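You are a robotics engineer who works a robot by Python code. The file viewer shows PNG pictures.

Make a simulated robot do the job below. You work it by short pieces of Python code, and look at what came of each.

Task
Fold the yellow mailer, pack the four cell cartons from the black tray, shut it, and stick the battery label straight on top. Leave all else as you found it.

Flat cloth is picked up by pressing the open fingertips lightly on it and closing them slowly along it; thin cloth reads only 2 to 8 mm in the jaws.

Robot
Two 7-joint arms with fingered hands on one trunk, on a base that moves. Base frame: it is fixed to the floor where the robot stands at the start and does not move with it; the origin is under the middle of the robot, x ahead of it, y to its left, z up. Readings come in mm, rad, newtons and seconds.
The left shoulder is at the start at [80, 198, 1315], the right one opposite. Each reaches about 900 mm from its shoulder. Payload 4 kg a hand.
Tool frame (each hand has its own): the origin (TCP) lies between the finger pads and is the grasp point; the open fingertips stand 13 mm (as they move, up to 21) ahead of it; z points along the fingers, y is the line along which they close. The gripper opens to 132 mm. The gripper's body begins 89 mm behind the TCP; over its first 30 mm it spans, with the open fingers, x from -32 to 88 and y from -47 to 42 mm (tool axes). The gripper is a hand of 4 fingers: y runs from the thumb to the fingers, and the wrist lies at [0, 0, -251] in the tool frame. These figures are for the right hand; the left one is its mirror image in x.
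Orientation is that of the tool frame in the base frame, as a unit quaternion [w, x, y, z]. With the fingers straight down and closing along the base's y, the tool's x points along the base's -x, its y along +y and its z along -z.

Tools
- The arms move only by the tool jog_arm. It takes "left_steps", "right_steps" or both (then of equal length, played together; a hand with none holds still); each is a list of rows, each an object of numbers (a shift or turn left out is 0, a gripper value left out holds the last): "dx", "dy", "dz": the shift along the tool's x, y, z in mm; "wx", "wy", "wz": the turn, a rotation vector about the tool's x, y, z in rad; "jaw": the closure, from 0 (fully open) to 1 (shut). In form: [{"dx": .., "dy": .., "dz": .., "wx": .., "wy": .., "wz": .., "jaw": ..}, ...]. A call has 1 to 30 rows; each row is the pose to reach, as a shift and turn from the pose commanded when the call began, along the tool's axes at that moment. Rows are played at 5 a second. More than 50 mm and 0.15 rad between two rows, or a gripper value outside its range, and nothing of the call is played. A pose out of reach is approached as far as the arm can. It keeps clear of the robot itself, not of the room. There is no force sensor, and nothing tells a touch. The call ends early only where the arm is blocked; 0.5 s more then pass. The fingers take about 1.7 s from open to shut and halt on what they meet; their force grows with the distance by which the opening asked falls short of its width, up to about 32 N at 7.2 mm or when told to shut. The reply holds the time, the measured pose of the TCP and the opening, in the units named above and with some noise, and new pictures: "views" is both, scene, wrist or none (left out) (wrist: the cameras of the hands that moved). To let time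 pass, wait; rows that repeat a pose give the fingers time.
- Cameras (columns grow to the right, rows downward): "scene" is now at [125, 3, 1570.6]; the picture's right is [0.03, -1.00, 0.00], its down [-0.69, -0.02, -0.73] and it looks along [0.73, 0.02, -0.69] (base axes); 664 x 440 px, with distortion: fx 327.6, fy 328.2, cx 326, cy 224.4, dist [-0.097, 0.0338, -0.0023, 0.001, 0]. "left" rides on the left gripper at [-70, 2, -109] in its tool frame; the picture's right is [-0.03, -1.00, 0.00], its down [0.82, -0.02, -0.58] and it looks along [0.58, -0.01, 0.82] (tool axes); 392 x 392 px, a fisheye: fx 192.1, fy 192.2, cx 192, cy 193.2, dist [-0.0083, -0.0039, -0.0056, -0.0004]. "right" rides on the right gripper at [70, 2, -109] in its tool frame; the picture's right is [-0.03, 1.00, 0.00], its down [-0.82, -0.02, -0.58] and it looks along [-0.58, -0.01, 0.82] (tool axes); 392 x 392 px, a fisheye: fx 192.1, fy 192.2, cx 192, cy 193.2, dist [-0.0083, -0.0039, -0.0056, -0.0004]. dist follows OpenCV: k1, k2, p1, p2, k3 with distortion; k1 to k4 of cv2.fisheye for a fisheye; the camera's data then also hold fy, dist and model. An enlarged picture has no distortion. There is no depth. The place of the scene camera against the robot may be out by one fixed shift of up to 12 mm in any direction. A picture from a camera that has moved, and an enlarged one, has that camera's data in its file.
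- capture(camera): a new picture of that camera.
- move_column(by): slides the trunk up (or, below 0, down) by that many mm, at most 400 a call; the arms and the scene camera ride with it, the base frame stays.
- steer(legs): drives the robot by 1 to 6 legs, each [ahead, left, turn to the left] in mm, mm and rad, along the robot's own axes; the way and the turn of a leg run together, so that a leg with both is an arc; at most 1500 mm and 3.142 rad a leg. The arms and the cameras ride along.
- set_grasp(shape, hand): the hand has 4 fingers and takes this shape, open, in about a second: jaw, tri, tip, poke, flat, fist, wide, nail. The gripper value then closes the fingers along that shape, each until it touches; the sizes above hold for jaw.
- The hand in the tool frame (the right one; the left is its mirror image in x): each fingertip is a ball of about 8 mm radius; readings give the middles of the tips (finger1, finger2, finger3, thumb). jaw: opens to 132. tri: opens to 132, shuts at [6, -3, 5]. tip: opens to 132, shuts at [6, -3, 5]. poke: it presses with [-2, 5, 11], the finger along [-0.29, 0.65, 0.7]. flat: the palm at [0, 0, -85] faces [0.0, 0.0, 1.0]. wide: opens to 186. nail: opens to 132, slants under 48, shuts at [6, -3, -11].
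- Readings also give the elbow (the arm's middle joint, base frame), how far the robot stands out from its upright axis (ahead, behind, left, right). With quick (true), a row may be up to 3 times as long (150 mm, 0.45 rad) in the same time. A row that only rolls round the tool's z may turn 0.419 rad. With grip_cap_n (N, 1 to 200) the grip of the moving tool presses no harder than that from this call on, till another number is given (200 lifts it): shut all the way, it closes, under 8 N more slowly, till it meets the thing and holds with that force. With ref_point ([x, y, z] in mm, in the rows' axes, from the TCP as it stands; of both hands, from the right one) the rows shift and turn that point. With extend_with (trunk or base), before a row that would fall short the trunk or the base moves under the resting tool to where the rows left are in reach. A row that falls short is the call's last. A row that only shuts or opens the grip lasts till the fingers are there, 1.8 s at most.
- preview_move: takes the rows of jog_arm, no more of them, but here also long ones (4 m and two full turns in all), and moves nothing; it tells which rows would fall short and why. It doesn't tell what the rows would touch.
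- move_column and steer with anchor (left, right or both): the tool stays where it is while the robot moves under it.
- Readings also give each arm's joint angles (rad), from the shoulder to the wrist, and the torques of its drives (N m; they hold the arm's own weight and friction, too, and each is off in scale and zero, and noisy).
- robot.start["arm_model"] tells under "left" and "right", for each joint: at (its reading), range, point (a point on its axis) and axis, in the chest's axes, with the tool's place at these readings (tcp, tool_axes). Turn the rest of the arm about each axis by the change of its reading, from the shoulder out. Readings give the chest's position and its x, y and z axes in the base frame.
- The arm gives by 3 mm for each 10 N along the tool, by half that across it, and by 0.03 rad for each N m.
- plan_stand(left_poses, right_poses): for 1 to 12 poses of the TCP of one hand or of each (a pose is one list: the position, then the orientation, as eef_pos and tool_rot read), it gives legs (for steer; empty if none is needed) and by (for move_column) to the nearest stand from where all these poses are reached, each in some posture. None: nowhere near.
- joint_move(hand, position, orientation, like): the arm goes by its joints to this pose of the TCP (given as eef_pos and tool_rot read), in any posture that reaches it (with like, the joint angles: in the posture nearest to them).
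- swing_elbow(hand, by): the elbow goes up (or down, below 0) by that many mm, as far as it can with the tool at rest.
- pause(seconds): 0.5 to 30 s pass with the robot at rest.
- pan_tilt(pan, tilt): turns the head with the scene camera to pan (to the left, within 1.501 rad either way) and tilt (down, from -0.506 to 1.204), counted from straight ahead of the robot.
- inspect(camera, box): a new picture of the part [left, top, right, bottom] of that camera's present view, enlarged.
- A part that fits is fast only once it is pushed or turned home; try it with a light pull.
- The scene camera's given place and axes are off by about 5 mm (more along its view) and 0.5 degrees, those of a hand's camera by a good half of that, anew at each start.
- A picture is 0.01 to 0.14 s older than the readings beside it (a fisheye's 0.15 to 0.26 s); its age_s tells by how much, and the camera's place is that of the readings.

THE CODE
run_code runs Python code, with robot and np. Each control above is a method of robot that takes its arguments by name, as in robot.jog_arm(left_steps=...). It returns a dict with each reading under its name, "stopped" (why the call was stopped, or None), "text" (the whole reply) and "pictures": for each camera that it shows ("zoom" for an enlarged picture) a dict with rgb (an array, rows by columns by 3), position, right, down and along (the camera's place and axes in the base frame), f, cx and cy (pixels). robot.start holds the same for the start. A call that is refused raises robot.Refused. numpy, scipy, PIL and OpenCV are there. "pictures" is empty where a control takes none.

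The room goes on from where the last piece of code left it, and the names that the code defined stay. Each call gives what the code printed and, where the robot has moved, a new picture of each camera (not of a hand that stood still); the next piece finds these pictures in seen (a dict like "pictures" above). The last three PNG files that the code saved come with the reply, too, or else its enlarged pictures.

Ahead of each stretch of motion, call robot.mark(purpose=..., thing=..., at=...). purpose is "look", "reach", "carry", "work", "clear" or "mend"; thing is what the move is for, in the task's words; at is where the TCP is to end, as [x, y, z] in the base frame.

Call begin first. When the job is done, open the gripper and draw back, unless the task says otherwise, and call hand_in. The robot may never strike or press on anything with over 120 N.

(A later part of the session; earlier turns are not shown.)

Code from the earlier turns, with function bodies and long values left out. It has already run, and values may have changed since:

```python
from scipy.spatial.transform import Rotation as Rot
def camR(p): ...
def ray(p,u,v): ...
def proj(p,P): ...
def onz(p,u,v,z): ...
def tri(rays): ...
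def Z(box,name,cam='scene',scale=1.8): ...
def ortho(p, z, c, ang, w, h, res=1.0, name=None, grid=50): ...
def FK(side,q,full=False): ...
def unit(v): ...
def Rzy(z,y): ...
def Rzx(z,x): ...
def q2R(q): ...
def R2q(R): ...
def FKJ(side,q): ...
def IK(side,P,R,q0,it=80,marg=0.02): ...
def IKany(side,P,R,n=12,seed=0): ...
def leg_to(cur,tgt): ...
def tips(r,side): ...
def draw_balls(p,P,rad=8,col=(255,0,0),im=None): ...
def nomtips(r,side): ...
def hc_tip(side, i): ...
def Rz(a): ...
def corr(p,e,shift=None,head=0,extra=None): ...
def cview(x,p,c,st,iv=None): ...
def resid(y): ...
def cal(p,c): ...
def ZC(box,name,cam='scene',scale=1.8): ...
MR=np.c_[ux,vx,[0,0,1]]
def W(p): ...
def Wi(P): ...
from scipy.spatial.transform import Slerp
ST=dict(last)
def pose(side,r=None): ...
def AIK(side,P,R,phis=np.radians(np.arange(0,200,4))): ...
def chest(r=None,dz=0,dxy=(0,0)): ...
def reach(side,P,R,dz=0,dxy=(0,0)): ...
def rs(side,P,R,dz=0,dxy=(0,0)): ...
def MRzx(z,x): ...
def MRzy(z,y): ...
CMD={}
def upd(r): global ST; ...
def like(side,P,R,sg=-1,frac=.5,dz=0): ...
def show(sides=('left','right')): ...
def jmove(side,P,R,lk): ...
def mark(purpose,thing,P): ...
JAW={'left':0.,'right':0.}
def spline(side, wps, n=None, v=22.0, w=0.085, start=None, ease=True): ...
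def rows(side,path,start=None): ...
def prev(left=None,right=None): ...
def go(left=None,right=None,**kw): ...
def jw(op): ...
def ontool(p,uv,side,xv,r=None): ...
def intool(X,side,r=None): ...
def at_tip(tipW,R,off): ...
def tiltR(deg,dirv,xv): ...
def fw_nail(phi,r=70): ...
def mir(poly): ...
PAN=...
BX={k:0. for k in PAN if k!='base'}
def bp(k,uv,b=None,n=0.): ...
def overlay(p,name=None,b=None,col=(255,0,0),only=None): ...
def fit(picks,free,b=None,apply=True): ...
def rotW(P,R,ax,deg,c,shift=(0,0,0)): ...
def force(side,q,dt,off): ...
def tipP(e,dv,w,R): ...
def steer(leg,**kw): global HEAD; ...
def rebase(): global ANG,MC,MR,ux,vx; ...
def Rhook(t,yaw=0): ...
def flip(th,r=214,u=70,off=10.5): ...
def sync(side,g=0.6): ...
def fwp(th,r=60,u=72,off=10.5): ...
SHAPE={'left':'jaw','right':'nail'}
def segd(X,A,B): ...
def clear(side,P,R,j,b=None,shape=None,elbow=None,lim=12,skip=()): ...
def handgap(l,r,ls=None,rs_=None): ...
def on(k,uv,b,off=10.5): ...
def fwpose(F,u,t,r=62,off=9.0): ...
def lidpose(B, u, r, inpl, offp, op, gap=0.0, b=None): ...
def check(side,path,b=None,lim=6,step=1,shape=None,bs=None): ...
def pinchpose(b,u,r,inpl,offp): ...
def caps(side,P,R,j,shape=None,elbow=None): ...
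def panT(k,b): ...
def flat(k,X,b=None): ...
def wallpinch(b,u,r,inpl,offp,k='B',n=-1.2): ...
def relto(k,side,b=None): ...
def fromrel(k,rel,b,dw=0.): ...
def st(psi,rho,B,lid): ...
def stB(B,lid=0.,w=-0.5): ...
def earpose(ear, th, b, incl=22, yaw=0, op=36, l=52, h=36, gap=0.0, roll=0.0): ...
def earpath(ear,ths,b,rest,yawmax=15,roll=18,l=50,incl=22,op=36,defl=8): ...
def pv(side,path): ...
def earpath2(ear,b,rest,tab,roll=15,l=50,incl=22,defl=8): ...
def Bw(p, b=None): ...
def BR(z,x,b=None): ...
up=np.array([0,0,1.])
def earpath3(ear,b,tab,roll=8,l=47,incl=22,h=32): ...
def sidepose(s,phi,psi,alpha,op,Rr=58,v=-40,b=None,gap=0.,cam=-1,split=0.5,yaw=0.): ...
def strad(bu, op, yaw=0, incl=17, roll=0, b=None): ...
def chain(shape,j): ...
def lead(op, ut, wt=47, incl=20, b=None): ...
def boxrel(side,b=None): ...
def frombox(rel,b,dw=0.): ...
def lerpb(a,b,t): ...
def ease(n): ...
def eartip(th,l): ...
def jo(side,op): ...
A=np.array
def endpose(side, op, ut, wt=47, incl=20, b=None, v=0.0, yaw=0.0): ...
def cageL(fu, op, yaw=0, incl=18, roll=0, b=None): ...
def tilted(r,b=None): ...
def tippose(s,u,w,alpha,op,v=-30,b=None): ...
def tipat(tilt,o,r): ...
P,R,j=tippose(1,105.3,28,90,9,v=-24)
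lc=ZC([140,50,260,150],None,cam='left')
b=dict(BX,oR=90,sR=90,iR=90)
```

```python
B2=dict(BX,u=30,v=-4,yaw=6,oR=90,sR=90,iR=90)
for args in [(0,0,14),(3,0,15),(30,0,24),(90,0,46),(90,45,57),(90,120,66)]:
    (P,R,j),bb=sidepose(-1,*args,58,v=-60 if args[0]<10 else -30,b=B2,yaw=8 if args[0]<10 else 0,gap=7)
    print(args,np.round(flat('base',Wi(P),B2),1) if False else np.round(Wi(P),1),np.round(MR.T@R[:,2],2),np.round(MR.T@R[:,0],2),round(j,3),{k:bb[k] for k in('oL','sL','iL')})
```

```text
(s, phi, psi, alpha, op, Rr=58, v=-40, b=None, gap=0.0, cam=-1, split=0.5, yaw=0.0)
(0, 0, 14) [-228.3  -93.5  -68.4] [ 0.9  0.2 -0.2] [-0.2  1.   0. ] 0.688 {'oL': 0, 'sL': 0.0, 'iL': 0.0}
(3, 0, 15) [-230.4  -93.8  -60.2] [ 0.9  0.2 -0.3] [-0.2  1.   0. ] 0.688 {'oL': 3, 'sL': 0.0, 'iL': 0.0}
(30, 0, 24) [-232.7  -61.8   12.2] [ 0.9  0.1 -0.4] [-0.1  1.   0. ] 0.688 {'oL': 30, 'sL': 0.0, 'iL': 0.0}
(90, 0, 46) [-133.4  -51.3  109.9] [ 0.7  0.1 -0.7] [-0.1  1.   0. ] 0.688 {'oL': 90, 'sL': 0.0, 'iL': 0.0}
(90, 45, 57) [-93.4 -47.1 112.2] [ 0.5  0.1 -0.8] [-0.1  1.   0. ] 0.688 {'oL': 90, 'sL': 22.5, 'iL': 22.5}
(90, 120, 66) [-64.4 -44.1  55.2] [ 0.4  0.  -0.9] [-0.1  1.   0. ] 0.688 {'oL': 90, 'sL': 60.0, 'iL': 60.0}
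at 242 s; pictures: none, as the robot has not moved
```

```python
BX.update(oR=90,sR=90,iR=90)
sc=ZC([175,40,505,300],None,scale=2.0); overlay(sc,'a.png')
B2=dict(BX,u=30,v=-4,yaw=6)
SHAPE['left']='jaw'
(Ps,Rs,js),_=sidepose(-1,0,0,14,58,v=-60,b=B2,yaw=8,gap=7,Rr=59)
print('start',Wi(Ps),clear('left',Ps,Rs,js,b=B2))
SHAPE['left']='wide'
P0,R0=CMD['left']
print(Wi(P0),np.round(MR.T@R0,2))
half=Slerp([0,1],Rot.from_matrix([R0,Rs]))
lw=[(W((-140,16,42)),R0,0.),(W((-185,-25,75)),half(0.15).as_matrix(),0.),(W((-235,-130,85)),half(0.7).as_matrix(),0.),(W((-245,-195,30)),Rs,0.)]
Lp=spline('left',lw,start=(P0,R0,0.),v=26,w=0.12)
print(len(Lp)); print(pv('left',Lp))
# right: carry
Pc,Rc=pose('right'); 
rel=boxrel('right'); print(rel[0])
n=len(Lp); k0=6
bs=[lerpb(BX,B2,(lambda t:3*t*t-2*t**3)(np.clip((i+1-k0)/(n-k0),0,1))) for i in range(n)]
check('left',Lp,bs=bs,lim=10)
Rp=[(*frombox(rel,b,-2.0*min(1,(i+1)/3)),1.0) for i,b in enumerate(bs)]
print(pv('right',Rp))
```

```text
start [-229.3  -93.6  -68.1] {'iL:tip+': 11, 'iL:mid+': 6}
[-93.5  10.1  26.1] [[-0.3  0.2  0.9]
 [ 0.1  1.  -0.2]
 [-1.   0.  -0.3]]
18
left hand would fall short: row 2, 3, 12, 13, 14, 15, 16, 17, 18 (row 2: the arm is stretched; short by 10.0 mm and 0.0 rad; the last pose is in reach with the trunk moved by 50.0 mm; with extend_with the robot looks for a place f
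[117.8 -24.   33.3]
every row is in reach
at 242 s; pictures: scene, a.png
```

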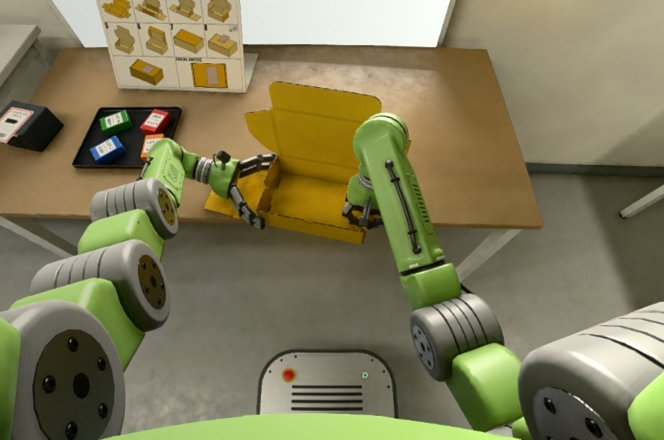

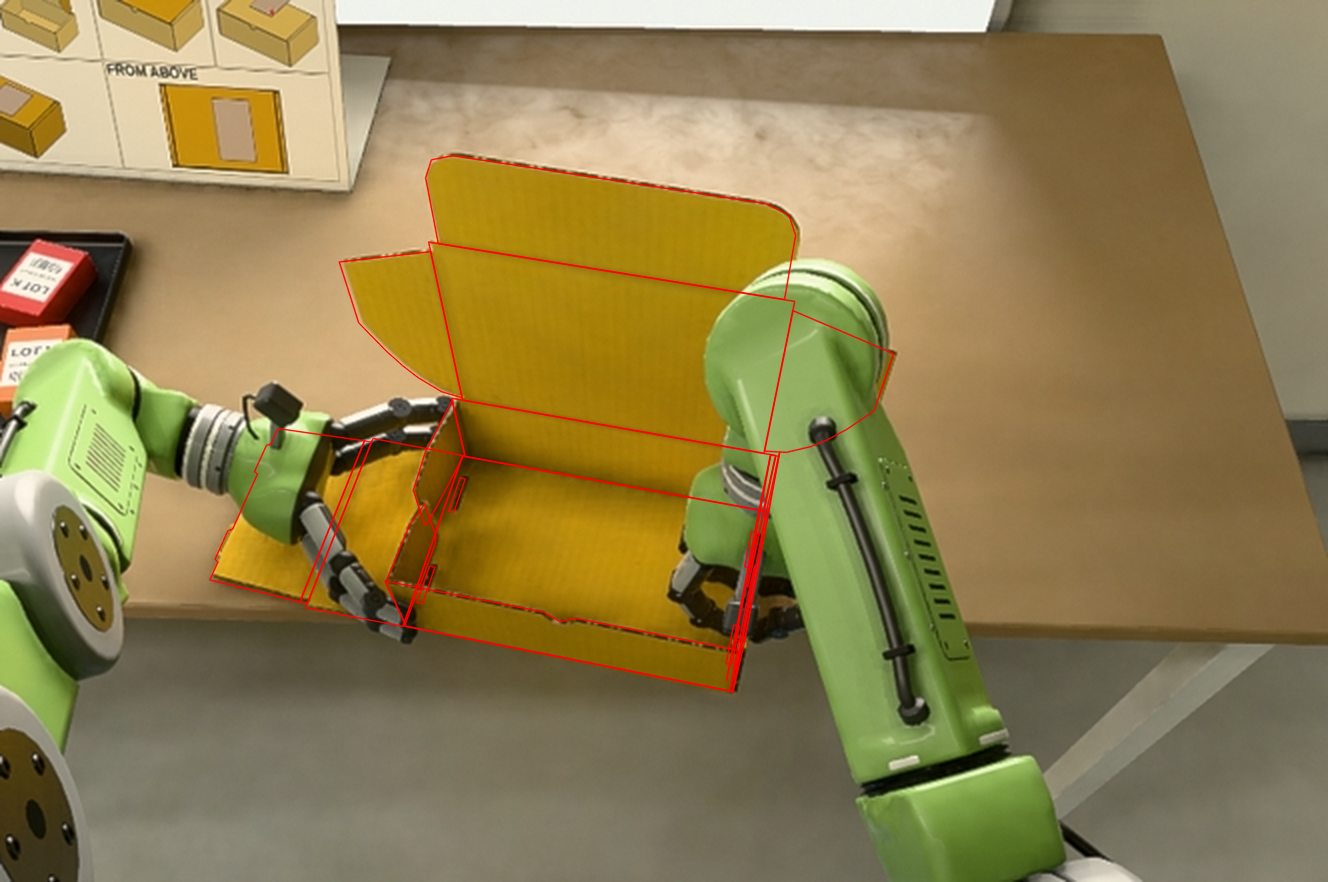

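```python
print(robot.preview_move(left_steps=rows('left',Lp))['text'])
print(robot.start['arm_model']['left'])
```

```text
left hand would fall short: row 2, 3, 12, 13, 14, 15, 16, 17, 18 (row 2: the arm is stretched; short by 10.0 mm and 0.0 rad; the last pose is in reach with the trunk moved by 50.0 mm; with extend_with the robot looks for a place from which the rows are in reach)
left fingertips at the last pose, as now bent (base frame): [[423.0, -299.0, 857.0], [454.0, -281.0, 852.0], [434.0, -246.0, 691.0], [400.0, -260.0, 687.0]]
{'at': [0.74002, -0.69324, 1.18264, 1.5612, 1.88373, 2.82063, 2.71451], 'range': [[-1.8675, 1.8675], [-1.15192, 2.16421], [-0.45379, 1.65806], [0.03491, 2.56563], [-2.86234, 2.86234], [-2.86234, 2.86234], [-3.00197, 3.00197]], 'point': [[79.0, 197.1, 100.3], [79.0, 197.1, 0.3], [-0.1, 124.8, -129.0], [81.8, 199.5, -260.2], [158.0, 269.1, -247.0], [293.8, 393.2, -151.1], [293.9, 393.2, -221.1]], 'axis': [[-0.0007, -0.0003, 1.0], [0.6743, -0.7385, 0.0003], [0.6743, -0.7385, 0.0003], [0.6743, -0.7385, 0.0003], [-0.6548, -0.598, -0.4622], [-0.7886, -0.3589, 0.4994], [-0.0008, -0.0004, 1.0]], 'slides': [False, False, False, False, False, False, False], 'tcp': [294.1, 393.3, -402.5], 'tool_axes': [[-1.0, -0.0001, -0.0008], [-0.0001, 1.0, 0.0004], [0.0008, 0.0004, -1.0]]}
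at 242 s; pictures: scene
```

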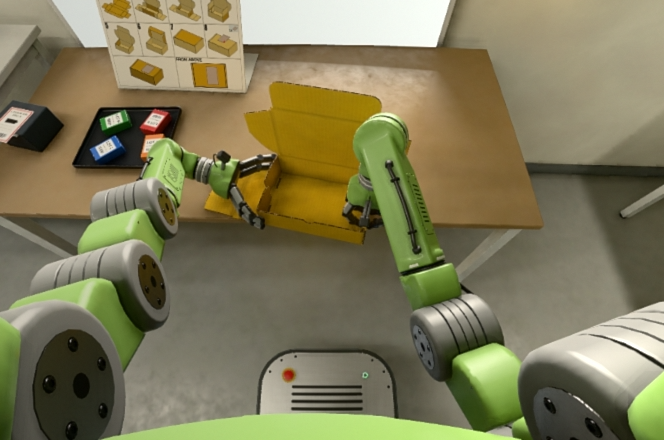

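```python
SHAPE['left']='jaw'
def leftseq(b):
    L=[]
    for ph,al,v,yw in [(0,14,-60,8),(3,15,-60,8),(15,19,-52,6),(30,24,-42,4),(50,31,-32,2),(70,38,-26,0),(90,46,-24,0)]:
        L.append((f'phi{ph}',)+sidepose(-1,ph,0,al,58,Rr=59,v=v,b=b,yaw=yw,gap=7 if ph==0 else 0))
    for ps,al,rr in [(20,51,59),(45,57,58),(70,62,57),(88,66,56),(104,68,55),(120,66,55)]:
        L.append((f'psi{ps}',)+sidepose(-1,90,ps,al,58,Rr=rr,v=-24,b=b))
    for a in [(71,50,72,47.5),(76,40,78,40.5),(86,31,84,29.5),(98,25,88,17),(105,24,90,9)]:
        L.append((f'tip{a[0]}',tippose(-1,*a,v=-24,b=b),None))
    return L
LS=leftseq(B2)
SHAPE['left']='wide'
for dxy in [(0,0),(0,80)]:
    print('dxy',dxy)
    for nm,(P,R,j),bb in LS: print(nm,np.round(Wi(P)),rs('left',P,R,dxy=dxy))
for i,(P,R,j) in enumerate(Lp): print(i,np.round(Wi(P)),rs('left',P,R))
```

```text
dxy (0, 0)
phi0 [-229.  -94.  -68.] none | n3 q1 0.8 q5 1.8..1.9 q6 -2.3..-2.2 q7 -1.7..-1.5
phi3 [-231.  -94.  -53.] none | n3 q1 0.8 q5 1.8..2.0 q6 -2.5..-2.3 q7 -1.5..-1.3
phi15 [-235.  -86.  -21.] none | n4 q1 0.8 q5 1.9..2.1 q6 -2.6..-2.4 q7 -1.4..-1.0
phi30 [-229.  -75.   19.] none | n5 q1 0.7 q5 1.9..2.3 q6 -2.8..-2.4 q7 -1.3..-0.7
phi50 [-206.  -62.   64.] none | n4 q1 0.6 q5 1.9..2.2 q6 -2.7..-2.4 q7 -1.1..-0.6
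phi70 [-168.  -51.   96.] n1 q1 0.5 q5 2.8..2.8 q6 2.8..2.8 q7 0.3..0.3 | n5 q1 0.5 q5 1.8..2.2 q6 -2.8..-2.4 q7 -1.0..-0.4
phi90 [-127.  -45.  111.] n1 q1 0.3 q5 2.8..2.8 q6 2.7..2.7 q7 0.5..0.5 | n5 q1 0.3 q5 1.6..2.0 q6 -2.7..-2.3 q7 -0.8..-0.3
psi20 [-109.  -43.  114.] n2 q1 0.3 q5 2.7..2.8 q6 2.6..2.8 q7 0.5..0.6 | n5 q1 0.3 q5 1.5..2.0 q6 -2.8..-2.3 q7 -0.8..-0.2
psi45 [-89. -41. 107.] n4 q1 0.2 q5 2.6..2.8 q6 2.4..2.8 q7 0.6..0.8 | n5 q1 0.2 q5 1.4..1.9 q6 -2.8..-2.3 q7 -0.7..-0.1
psi70 [-75. -39.  93.] n5 q1 0.1 q5 2.5..2.8 q6 2.2..2.7 q7 0.7..0.9 | n5 q1 0.1 q5 1.3..1.7 q6 -2.7..-2.2 q7 -0.7..-0.1
psi88 [-70. -39.  79.] n6 q1 0.0 q5 2.4..2.8 q6 2.1..2.7 q7 0.7..1.0 | n6 q1 0.0 q5 1.1..1.6 q6 -2.7..-2.1 q7 -0.7..-0.1
psi104 [-69. -39.  66.] n6 q1 -0.0 q5 2.4..2.8 q6 2.1..2.7 q7 0.7..1.0 | n6 q1 -0.0 q5 1.1..1.6 q6 -2.7..-2.1 q7 -0.7..-0.1
psi120 [-71. -39.  51.] n6 q1 0.0 q5 2.4..2.8 q6 2.1..2.7 q7 0.7..1.0 | n7 q1 0.0 q5 1.1..1.6 q6 -2.7..-2.0 q7 -0.8..-0.1
tip71 [-70. -39.  45.] n7 q1 -0.0 q5 2.3..2.8 q6 2.0..2.8 q7 0.7..1.1 | n7 q1 -0.0 q5 1.0..1.5 q6 -2.8..-2.0 q7 -0.8..-0.1
tip76 [-72. -39.  39.] n7 q1 -0.1 q5 2.1..2.7 q6 2.0..2.8 q7 0.6..1.1 | n7 q1 -0.1 q5 0.9..1.5 q6 -2.8..-2.0 q7 -0.7..-0.0
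tip86 [-76. -39.  34.] n6 q1 -0.2 q5 2.1..2.6 q6 2.0..2.7 q7 0.7..1.1 | n6 q1 -0.2 q5 0.8..1.2 q6 -2.7..-2.0 q7 -0.6..-0.2
tip98 [-82. -40.  30.] n6 q1 -0.2 q5 2.0..2.5 q6 2.1..2.7 q7 0.7..1.1 | n6 q1 -0.2 q5 0.7..1.2 q6 -2.7..-2.1 q7 -0.6..-0.1
tip105 [-84. -40.  29.] n6 q1 -0.2 q5 2.0..2.4 q6 2.1..2.7 q7 0.7..1.2 | n6 q1 -0.2 q5 0.7..1.2 q6 -2.7..-2.1 q7 -0.6..-0.1
dxy (0, 80)
phi0 [-229.  -94.  -68.] n4 q1 0.7 q5 -2.9..-2.8 q6 2.2..2.3 q7 0.1..0.1 | n4 q1 0.7 q5 1.9..2.0 q6 -2.3..-2.2 q7 -1.6..-1.3
phi3 [-231.  -94.  -53.] n3 q1 0.7 q5 -2.9..-2.8 q6 2.2..2.3 q7 0.1..0.2 | n4 q1 0.7 q5 1.9..2.0 q6 -2.4..-2.2 q7 -1.5..-1.2
phi15 [-235.  -86.  -21.] none | n7 q1 0.6 q5 1.8..2.1 q6 -2.5..-2.2 q7 -1.4..-0.9
phi30 [-229.  -75.   19.] none | n6 q1 0.6 q5 1.8..2.1 q6 -2.5..-2.2 q7 -1.3..-0.8
phi50 [-206.  -62.   64.] none | n8 q1 0.5 q5 1.7..2.2 q6 -2.6..-2.1 q7 -1.2..-0.4
phi70 [-168.  -51.   96.] none | n6 q1 0.3 q5 1.7..2.1 q6 -2.6..-2.2 q7 -0.9..-0.3
phi90 [-127.  -45.  111.] none | n6 q1 0.1 q5 1.5..1.9 q6 -2.6..-2.2 q7 -0.7..-0.1
psi20 [-109.  -43.  114.] n2 q1 0.1 q5 2.8..2.9 q6 2.6..2.7 q7 0.8..0.9 | n6 q1 0.1 q5 1.5..1.9 q6 -2.7..-2.2 q7 -0.6..-0.0
psi45 [-89. -41. 107.] n3 q1 -0.1 q5 2.7..2.8 q6 2.4..2.7 q7 0.9..1.0 | n6 q1 -0.1 q5 1.3..1.7 q6 -2.7..-2.1 q7 -0.6..-0.0
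psi70 [-75. -39.  93.] n4 q1 -0.1 q5 2.6..2.8 q6 2.3..2.7 q7 0.9..1.1 | n6 q1 -0.1 q5 1.2..1.6 q6 -2.7..-2.1 q7 -0.6..0.0
psi88 [-70. -39.  79.] n6 q1 -0.2 q5 2.5..2.8 q6 2.1..2.7 q7 0.9..1.2 | n7 q1 -0.2 q5 1.1..1.6 q6 -2.7..-2.0 q7 -0.6..0.1
psi104 [-69. -39.  66.] n6 q1 -0.2 q5 2.5..2.9 q6 2.0..2.6 q7 1.0..1.2 | n6 q1 -0.2 q5 1.0..1.4 q6 -2.6..-2.0 q7 -0.6..-0.1
psi120 [-71. -39.  51.] n5 q1 -0.2 q5 2.6..2.8 q6 2.1..2.5 q7 1.0..1.2 | n7 q1 -0.2 q5 1.0..1.4 q6 -2.5..-1.9 q7 -0.7..-0.1
tip71 [-70. -39.  45.] n7 q1 -0.2 q5 2.4..2.8 q6 1.9..2.6 q7 1.0..1.3 | n7 q1 -0.2 q5 0.9..1.4 q6 -2.6..-1.9 q7 -0.6..-0.0
tip76 [-72. -39.  39.] n8 q1 -0.3 q5 2.2..2.7 q6 1.9..2.7 q7 0.9..1.3 | n8 q1 -0.3 q5 0.8..1.4 q6 -2.7..-1.9 q7 -0.5..0.0
tip86 [-76. -39.  34.] n6 q1 -0.3 q5 2.2..2.6 q6 2.0..2.6 q7 1.0..1.3 | n6 q1 -0.3 q5 0.8..1.2 q6 -2.6..-2.0 q7 -0.5..-0.0
tip98 [-82. -40.  30.] n7 q1 -0.4 q5 2.0..2.5 q6 1.9..2.7 q7 0.9..1.4 | n7 q1 -0.4 q5 0.7..1.2 q6 -2.7..-1.9 q7 -0.5..0.0
tip105 [-84. -40.  29.] n7 q1 -0.4 q5 2.0..2.5 q6 2.0..2.7 q7 0.9..1.4 | n7 q1 -0.4 q5 0.6..1.2 q6 -2.7..-2.0 q7 -0.5..0.1
0 [-109.   14.   30.] none | n4 q1 0.3 q5 1.9..2.0 q6 -2.4..-2.4 q7 0.2..0.3
1 [-125.   16.   36.] none | none
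2 [-141.   16.   43.] none | none
3 [-158.    8.   54.] none | n3 q1 0.4 q5 2.0..2.2 q6 -2.7..-2.5 q7 0.3..0.5
4 [-173.   -8.   67.] none | n2 q1 0.5 q5 2.1..2.2 q6 -2.7..-2.6 q7 0.3..0.5
5 [-186.  -26.   75.] none | n1 q1 0.5 q5 2.2..2.2 q6 -2.8..-2.8 q7 0.4..0.4
6 [-196.  -41.   78.] none | n1 q1 0.6 q5 2.2..2.2 q6 -2.8..-2.8 q7 0.3..0.3
7 [-205.  -56.   80.] none | none
8 [-213.  -71.   82.] none | none
9 [-220.  -86.   83.] none | none
10 [-226. -101.   84.] none | none
11 [-231. -116.   85.] none | none
12 [-235. -131.   85.] none | none
13 [-238. -146.   80.] none | none
14 [-241. -160.   69.] none | none
15 [-243. -173.   55.] none | none
16 [-244. -185.   42.] none | none
17 [-245. -195.   30.] none | none
at 242 s; pictures: none, as the robot has not moved
```

```python
def Lori(yaw,incl,roll):
    # left hand pointing +u turned by yaw, down by incl; roll 0: camera up, 90: camera toward the robot
    a=np.radians(incl); z=Rz(np.radians(yaw))@A([np.cos(a),0,-np.sin(a)])
    R=MRzx(z,(0,0,-1)); return R@Rot.from_rotvec([0,0,np.radians(roll)]).as_matrix()
print(np.round(MR.T@Lori(14,14,90),2),np.round(MR.T@Rs,2))
lw=[(W((-128,4,44)),Lori(-4,24,0),0.),(W((-175,-25,70)),Lori(12,28,12),0.),(W((-225,-120,72)),Lori(28,30,50),0.),(W((-240,-195,15)),Lori(30,22,85),0.)]
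Lp=spline('left',lw,start=(P0,R0,0.),v=26,w=0.12)
n=len(Lp); print(n); print(pv('left',Lp))
for i,(P,R,j) in enumerate(Lp): print(i,np.round(Wi(P)),rs('left',P,R))
k0=5
bs=[lerpb(BX,B2,(lambda t:3*t*t-2*t**3)(np.clip((i+1-k0)/(n-k0),0,1))) for i in range(n)]
check('left',Lp,bs=bs,lim=12)
```

```text
[[-0.2  0.2  0.9]
 [ 1.   0.1  0.2]
 [-0.   1.  -0.2]] [[-0.2  0.2  0.9]
 [ 1.   0.1  0.2]
 [ 0.   1.  -0.2]]
16
every row is in reach
0 [-107.    9.   33.] none | n4 q1 0.3 q5 1.9..2.1 q6 -2.5..-2.3 q7 0.2..0.6
1 [-123.    5.   41.] none | n5 q1 0.4 q5 1.9..2.1 q6 -2.6..-2.4 q7 0.4..0.8
2 [-140.   -0.   51.] none | n5 q1 0.4 q5 1.8..2.1 q6 -2.6..-2.3 q7 0.3..0.8
3 [-159.  -11.   63.] none | n6 q1 0.5 q5 1.8..2.2 q6 -2.6..-2.3 q7 0.3..0.9
4 [-175.  -25.   70.] none | n7 q1 0.5 q5 1.8..2.2 q6 -2.6..-2.2 q7 0.2..0.8
5 [-189.  -42.   71.] none | n6 q1 0.6 q5 1.8..2.2 q6 -2.6..-2.3 q7 0.1..0.7
6 [-201.  -62.   71.] none | n8 q1 0.7 q5 1.7..2.2 q6 -2.7..-2.2 q7 -0.1..0.7
7 [-212.  -85.   72.] none | n7 q1 0.7 q5 1.8..2.3 q6 -2.7..-2.3 q7 -0.2..0.6
8 [-221. -106.   72.] none | n6 q1 0.8 q5 1.9..2.3 q6 -2.7..-2.3 q7 -0.2..0.4
9 [-226. -124.   72.] none | n6 q1 0.9 q5 1.9..2.3 q6 -2.8..-2.4 q7 -0.3..0.4
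10 [-230. -140.   67.] none | n6 q1 0.9 q5 1.9..2.4 q6 -2.8..-2.4 q7 -0.5..0.2
11 [-234. -155.   59.] none | n4 q1 1.0 q5 2.0..2.3 q6 -2.7..-2.5 q7 -0.6..-0.2
12 [-237. -168.   48.] none | n4 q1 1.0 q5 2.0..2.3 q6 -2.8..-2.5 q7 -0.7..-0.3
13 [-239. -179.   36.] none | n4 q1 1.1 q5 1.9..2.3 q6 -2.8..-2.5 q7 -0.9..-0.5
14 [-240. -188.   25.] none | n4 q1 1.1 q5 1.9..2.2 q6 -2.8..-2.5 q7 -1.1..-0.6
15 [-240. -195.   15.] none | n4 q1 1.1 q5 1.9..2.2 q6 -2.8..-2.5 q7 -1.2..-0.8
   left 0 {'F:tip-': 12, 'F:mid-': 11, 'eFL:mid-': 11}
at 242 s; pictures: scene
```

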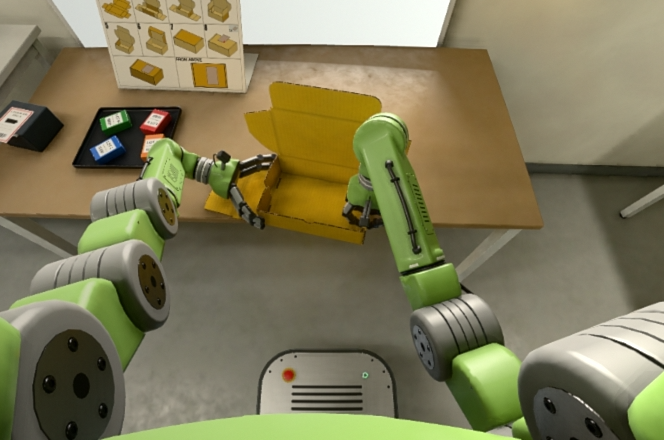

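```python
P,R=CMD['right']
mark('work','right inner wall of the mailer',P-up*13)
go(right=[(P-up*5,R,1.),(P-up*9,R,1.),(P-up*13,R,1.)],grip_cap_n=22)
show(); print(ST['right_fingertips'])
print([ (k,np.round(flat('base',t),1).tolist()) for k,t in enumerate(tips(ST,'right'))])
lc=ZC([155,75,245,125],'b.png',cam='left')
rz=ZC([120,80,260,320],'c.png',cam='right')
```

```text
left tcp [-96.1   9.8  25.1] err [-2.6 -0.3 -1. ] rot [ 2. -2.  5.] open 165.5 q [0.32, 0.73, 0.13, 0.24, 1.94, -2.36, 0.25] tq [-2.63, 16.73, 13.92, 3.88, 0.88, 0.12, -0.02]
   tips [[-79.6, 94.7, 43.2], [-89.4, 93.7, 8.7], [-116.0, -70.9, 8.2], [-110.5, -77.4, 44.0]]
right tcp [121.4 -57.2  27.3] err [ 0.1 -0.8  7. ] rot [-0. -2. -3.] open 24.4 q [-0.28, -0.37, 1.18, 1.04, 0.87, -2.35, -0.19] tq [-0.85, 5.58, 3.69, 0.89, 0.47, 1.11, 0.06]
   tips [[109.7, -72.3, 27.3], [116.5, -37.7, 27.4], [136.0, -41.1, 26.7], [128.2, -78.3, 27.1]]
[[17.1, 8.6, 0.0], [-18.2, 8.6, -0.1], [-18.6, -11.2, 0.6], [19.4, -10.7, 0.2]]
[(0, [109.4, -41.8, 27.3]), (1, [109.5, -6.5, 27.4]), (2, [129.3, -6.2, 26.7]), (3, [128.7, -44.2, 27.1])]
at 245 s; pictures: scene, right, b.png, c.png
```

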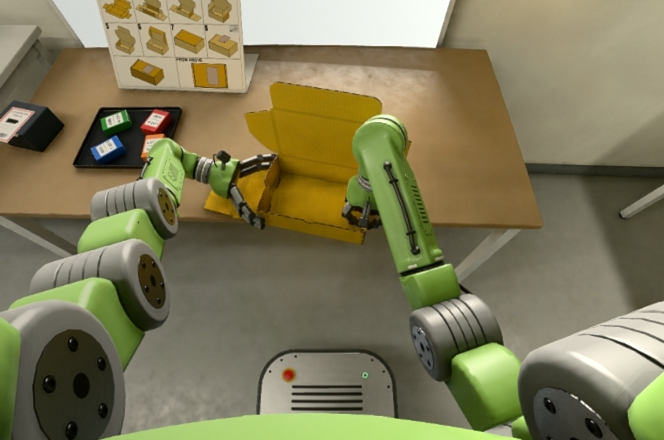

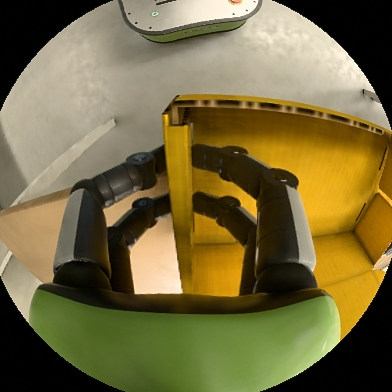

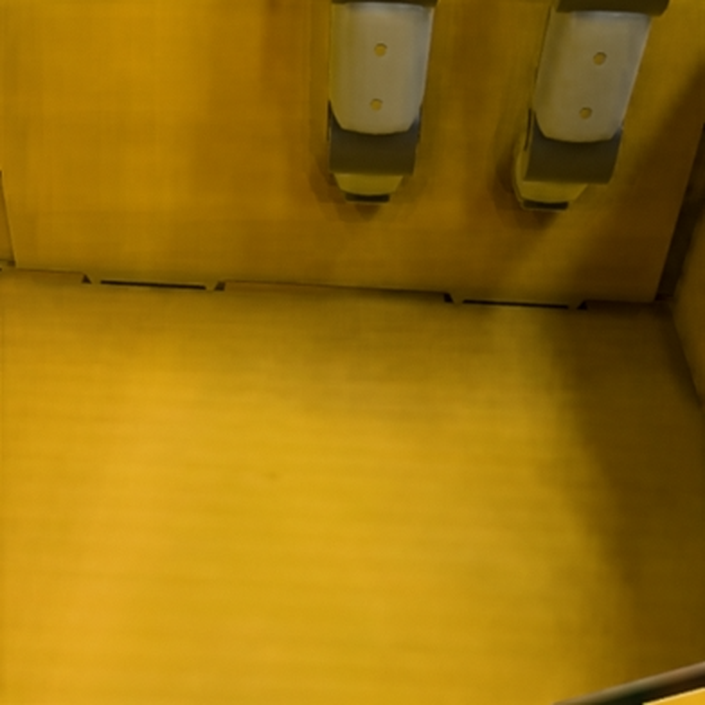

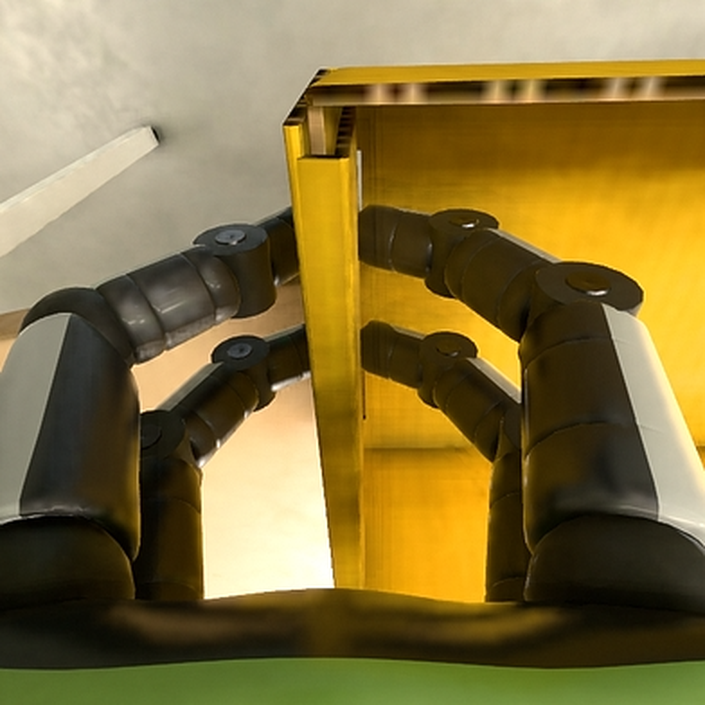

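```python
lc=ZC([160,98,192,124],'a.png',cam='left')
lc2=ZC([206,100,238,126],'b.png',cam='left')
lc=ZC([140,50,260,150],'c.png',cam='left')
print(ST['text'])
```

```text
time_s: 243.6
left_eef_pos: [667.9, -359.5, 768.1]
left_tool_rot: [0.447, 0.532, 0.602, -0.393]
left_gripper_width: 165.5
left_shape: wide
left_fingertips: [[-17.9, 86.5, -2.6], [17.9, 83.9, -1.7], [17.9, -82.9, -1.6], [-18.2, -88.3, -5.9]]
left_joint angles: [0.325, 0.733, 0.127, 0.237, 1.939, -2.361, 0.253]
left_joint torques: [-2.63, 16.73, 13.92, 3.88, 0.88, 0.12, -0.02]
left_elbow: [431.9, -274.0, 1015.5]
right_eef_pos: [664.9, -587.1, 770.3]
right_tool_rot: [0.0, -0.046, 0.999, -0.001]
right_gripper_width: 24.4
right_shape: jaw
right_fingertips: [[17.1, 8.6, 0.0], [-18.2, 8.6, -0.1], [-18.6, -11.2, 0.6], [19.4, -10.7, 0.2]]
right_joint angles: [-0.281, -0.37, 1.183, 1.038, 0.873, -2.347, -0.194]
right_joint torques: [-0.85, 5.58, 3.69, 0.89, 0.47, 1.11, 0.06]
right_elbow: [413.1, -755.2, 973.3]
right joints allow a turn about the tool's z of: [3.316, -3.142]
trunk travel left (down, up): [-630.0, 210.0]
robot x, y, heading: [203.0, -642.5, 0.307]
stands out: [627.0, 275.0, 419.0, 281.0]
chest position: [205.4, -641.4, 1219.1]
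chest axes: [[0.951, 0.3093, -0.0004], [-0.3093, 0.951, -0.0008], [0.0001, 0.0009, 1.0]]
head pan, tilt: [-0.002, 1.1]
at 248 s; pictures: a.png, b.png, c.png
```

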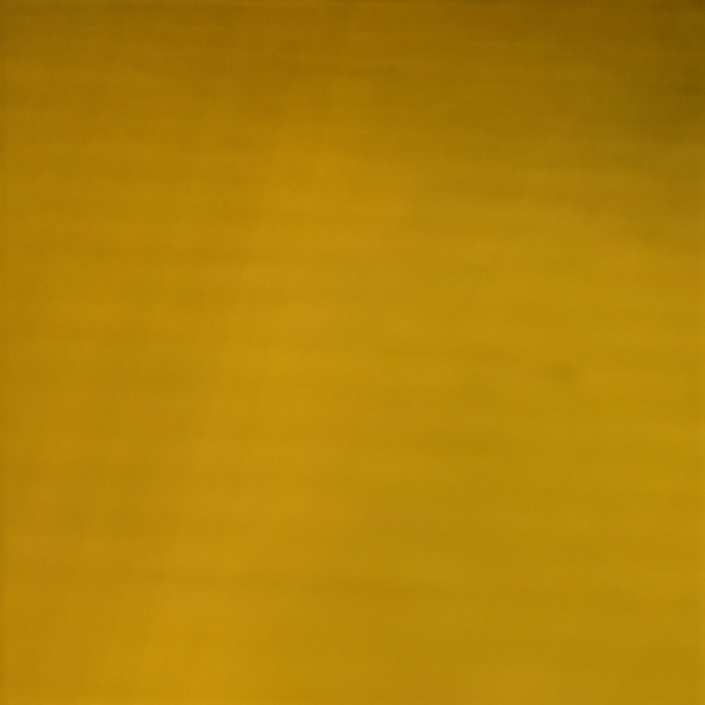

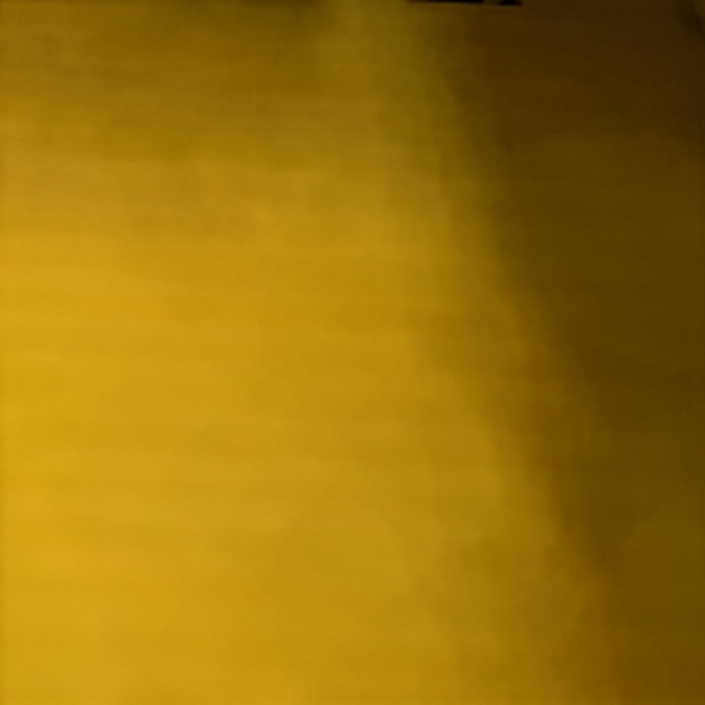

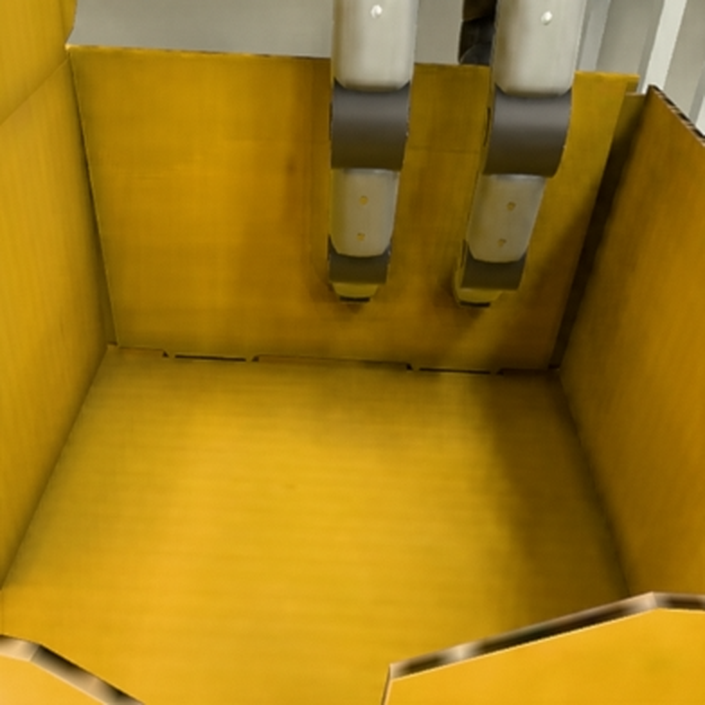

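```python
lc=ZC([162,84,192,106],'a.png',cam='left')
lc2=ZC([205,87,235,109],'b.png',cam='left')
rz=ZC([150,90,205,145],'c.png',cam='right')
```

```text
at 252 s; pictures: a.png, b.png, c.png
```

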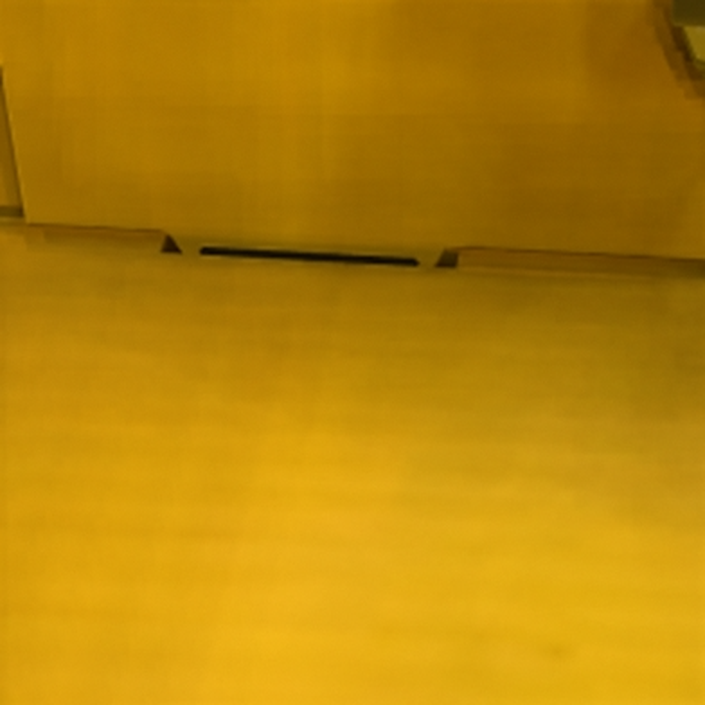

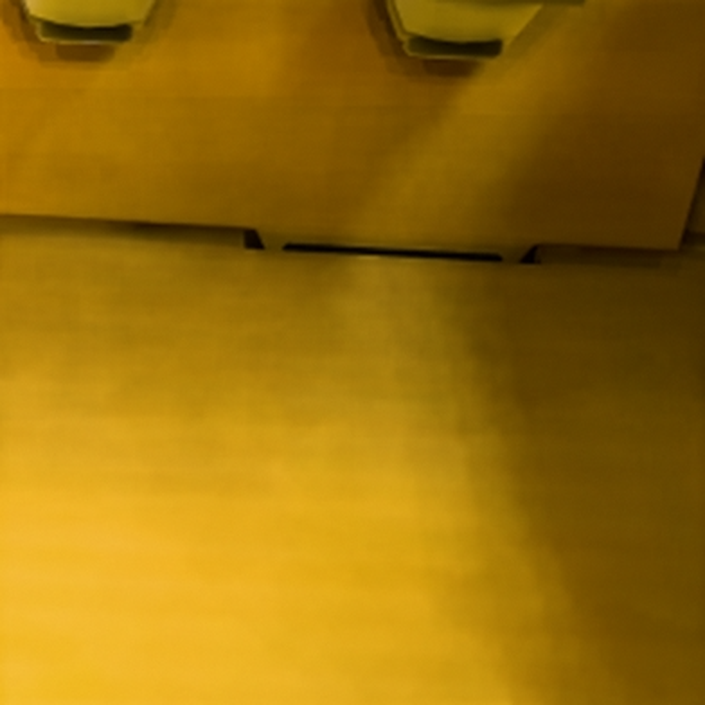

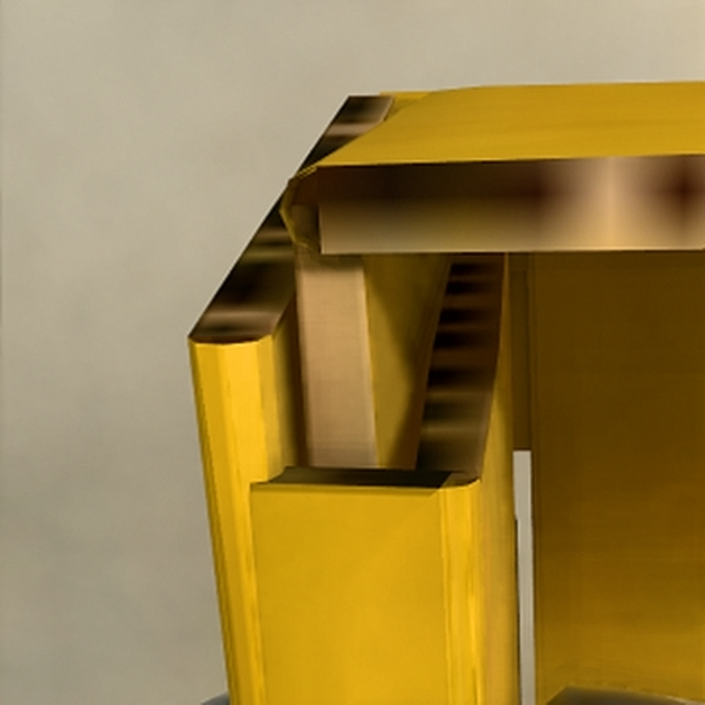

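```python
SHAPE['left']='jaw'; LS=leftseq(B2)
for u,al in [(5,75),(15,75),(5,68)]:
    H=tippose(1,u,3+22*np.cos(np.radians(al)),al,6,v=-10,b=B2)
    print(u,al,Wi(H[0]).round(),clear('right',*H,b=B2,lim=20),rs('right',H[0],H[1]))
    print([ (nm,handgap(p,H)) for nm,p,bb in LS[7:]])
SHAPE['left']='wide'
```

```text
(l, r, ls=None, rs_=None)
5 75 [ 48. -12.  11.] {'base:tip-': -5, 'base:mid-': 6, 'table:tip-': -2} n7 q1 -0.3 q5 2.5..2.8 q6 1.8..2.4 q7 0.9..1.2 | n8 q1 -0.3 q5 0.8..1.2 q6 -2.4..-1.7 q7 -0.9..-0.4
[('psi20', (101, 'tip+', 'palm')), ('psi45', (78, 'tip+', 'prox+')), ('psi70', (57, 'tip+', 'prox+')), ('psi88', (47, 'tip+', 'prox+')), ('psi104', (42, 'tip+', 'prox+')), ('psi120', (42, 'tip+', 'prox+')), ('tip71', (41, 'mid+', 'prox+')), ('tip76', (43, 'mid+', 'prox+')), ('tip86', (45, 'prox+', 'prox+')), ('tip98', (49, 'prox+', 'prox+')), ('tip105', (51, 'prox+', 'prox+'))]
15 75 [ 58. -11.  11.] {'base:tip-': -5, 'base:mid-': 6, 'table:tip-': -2} n7 q1 -0.2 q5 2.5..2.8 q6 1.8..2.4 q7 0.9..1.2 | n8 q1 -0.2 q5 0.8..1.2 q6 -2.4..-1.7 q7 -0.9..-0.4
[('psi20', (111, 'tip+', 'prox+')), ('psi45', (87, 'tip+', 'prox+')), ('psi70', (67, 'tip+', 'prox+')), ('psi88', (57, 'tip+', 'prox+')), ('psi104', (52, 'tip+', 'prox+')), ('psi120', (52, 'tip+', 'prox+')), ('tip71', (51, 'mid+', 'prox+')), ('tip76', (52, 'mid+', 'prox+')), ('tip86', (55, 'prox+', 'prox+')), ('tip98', (58, 'prox+', 'prox+')), ('tip105', (61, 'prox+', 'prox+'))]
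5 68 [ 48. -12.  12.] {'base:tip-': -5, 'base:mid-': 4, 'sR:palm': 20, 'iR:palm': 20, 'table:tip-': -2} n3 q1 -0.2 q5 2.7..2.8 q6 2.1..2.3 q7 1.0..1.0 | n7 q1 -0.2 q5 0.9..1.2 q6 -2.3..-1.7 q7 -1.0..-0.5
[('psi20', (109, 'tip+', 'prox+')), ('psi45', (85, 'tip+', 'prox+')), ('psi70', (64, 'tip+', 'prox+')), ('psi88', (52, 'tip+', 'prox+')), ('psi104', (47, 'tip+', 'prox+')), ('psi120', (49, 'tip+', 'prox+')), ('tip71', (47, 'mid+', 'prox+')), ('tip76', (49, 'mid+', 'prox+')), ('tip86', (51, 'prox+', 'prox+')), ('tip98', (54, 'prox+', 'prox+')), ('tip105', (57, 'prox+', 'prox+'))]
at 252 s; pictures: none, as the robot has not moved
```

```python
BX.update(u=11.5,v=-11.3)
P,R=CMD['right']; Pu=P+up*6.2
Rb,tb=panT('base',BX); rel=(Rb.T@(Wi(Pu)-tb),Rb.T@MR.T@R)
P0,R0=CMD['left']
mark('clear','left end of the mailer',Lp[-1][0])
go(left=[(P0,R0,0.),(P0,R0,0.),(P0,R0,0.)],right=[(P+up*3,R,1.),(Pu,R,1.),(Pu,R,1.)],grip_cap_n=22)
print(ST['left_gripper_width'])
n=len(Lp); k0=4
bs=[lerpb(BX,B2,(lambda t:3*t*t-2*t**3)(np.clip((i+1-k0)/(n-k0),0,1))) for i in range(n)]
Rp=[(*frombox(rel,b),1.0) for b in bs]
mark('carry','the mailer, its left flap over the table edge',Rp[-1][0])
go(left=Lp,right=Rp)
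BX.update(u=B2['u'],v=B2['v'],yaw=B2['yaw'])
upd(robot.set_grasp(shape='jaw',hand='left')); SHAPE['left']='jaw'; JAW['left']=0.
show()
sc=ZC([175,40,505,300],None,scale=2.0); overlay(sc,'a.png')
```

```text
185.1
left tcp [-241.6 -193.9   15.2] err [-1.6  1.1  0.2] rot [4. 5. 3.] open 131.5 q [1.13, -0.5, 0.92, 0.99, 2.33, -2.87, -0.62] tq [-0.08, 5.56, 13.65, 4.99, 0.7, 1.0, -0.03]
   tips [[-206.9, -187.2, 83.9], [-226.2, -156.9, 81.6], [-268.4, -196.2, -57.4], [-249.6, -225.8, -54.3]]
right tcp [146.4 -16.2  28.3] err [-1.8 -0.9  1.8] rot [-4. -2. -2.] open 24.5 q [-0.2, -0.16, 0.98, 1.04, 0.89, -2.37, -0.56] tq [1.17, 9.36, 7.51, 3.76, -0.45, -0.09, 0.12]
   tips [[139.6, -34.1, 28.4], [136.0, 1.1, 28.3], [155.6, 3.5, 27.6], [159.9, -34.1, 29.3]]
at 258 s; pictures: scene, right, left, a.png
```

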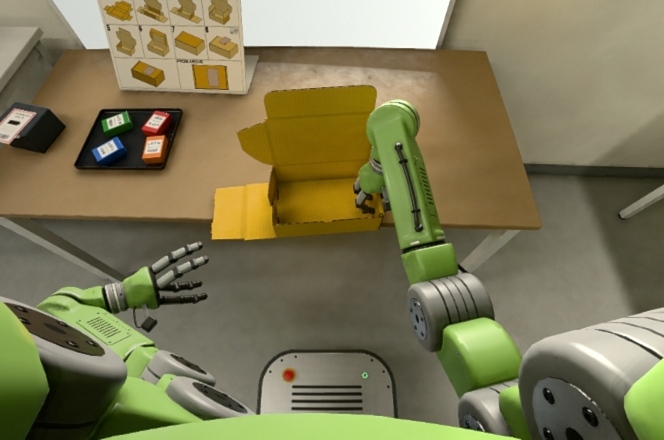

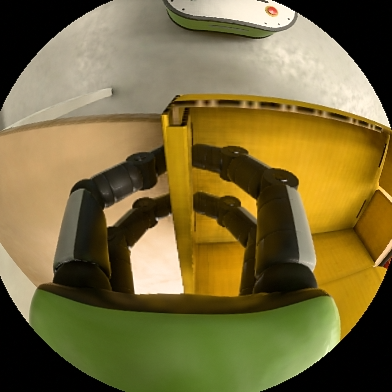

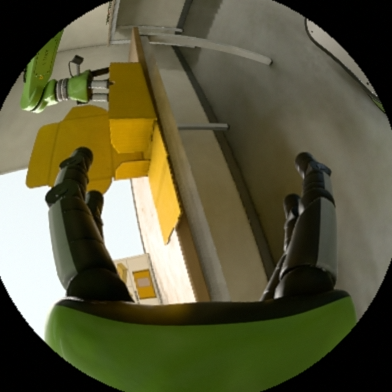

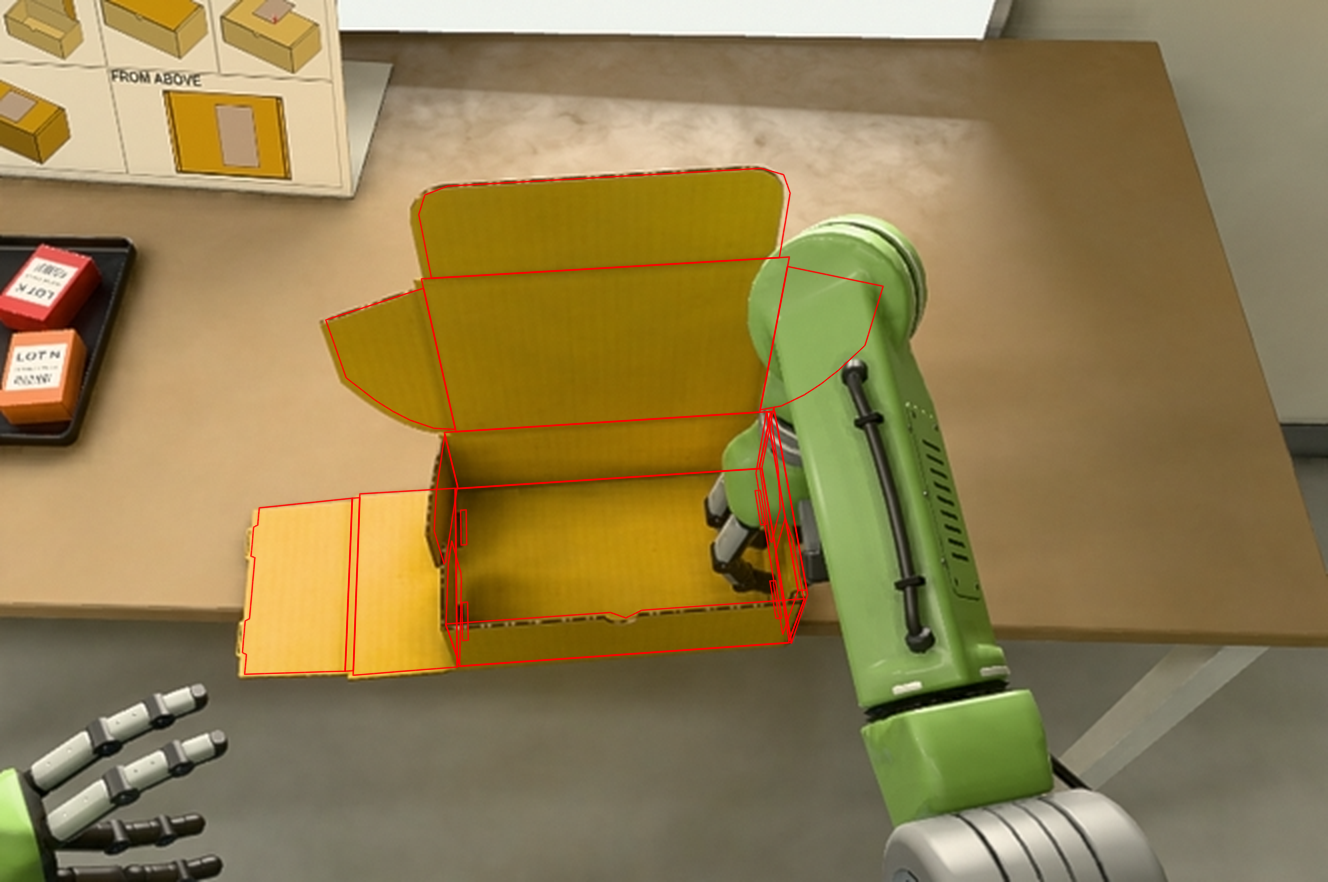

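```python
sz=ZC([225,150,335,220],None,scale=2.0); overlay(sz,'a.png')
lz=ZC([90,40,210,260],None,cam='left'); overlay(lz,'b.png')
print(sz['rgb'].shape,lz['rgb'].shape)
for k in ('oL','iL','eFL','eBL','F','lid','tuck','wL'): print(k,np.round(PAN[k][3],1).tolist())
```

```text
(882, 1328, 3) (705, 705, 3)
oL [[-120.5, -77.0], [-194.5, -77.6], [-194.5, 77.6], [-120.5, 77.0]]
iL [[-200.3, -74.0], [-271.7, -70.7], [-271.7, -55.0], [-274.7, -53.4], [-274.7, -27.5], [-271.7, -26.0], [-271.7, 26.0], [-274.7, 27.5], [-274.7, 53.4], [-271.7, 55.0], [-271.7, 70.7], [-200.3, 74.0]]
eFL [[-118.3, -80.0], [-186.0, -80.0], [-190.0, -84.0], [-190.0, -131.3], [-165.5, -144.0], [-118.3, -147.0]]
eBL [[-118.3, 80.0], [-186.0, 80.0], [-190.0, 84.0], [-190.0, 131.3], [-165.5, 144.0], [-118.3, 147.0]]
F [[-118.3, -76.5], [-118.3, -149.0], [-10.4, -149.0], [0.0, -138.7], [10.4, -149.0], [118.3, -149.0], [118.3, -76.5]]
lid [[-110.0, 149.3], [-110.0, 299.0], [110.0, 299.0], [110.0, 149.3]]
tuck [[-104.0, 299.0], [-103.5, 347.0], [-98.0, 360.0], [-85.0, 365.0], [85.0, 365.0], [98.0, 360.0], [103.5, 347.0], [104.0, 299.0]]
wL [[-110.0, 152.0], [-125.0, 155.0], [-140.0, 166.0], [-150.0, 177.0], [-160.0, 191.0], [-173.5, 215.0], [-173.5, 269.7], [-110.0, 291.4]]
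at 258 s; pictures: a.png, b.png
```

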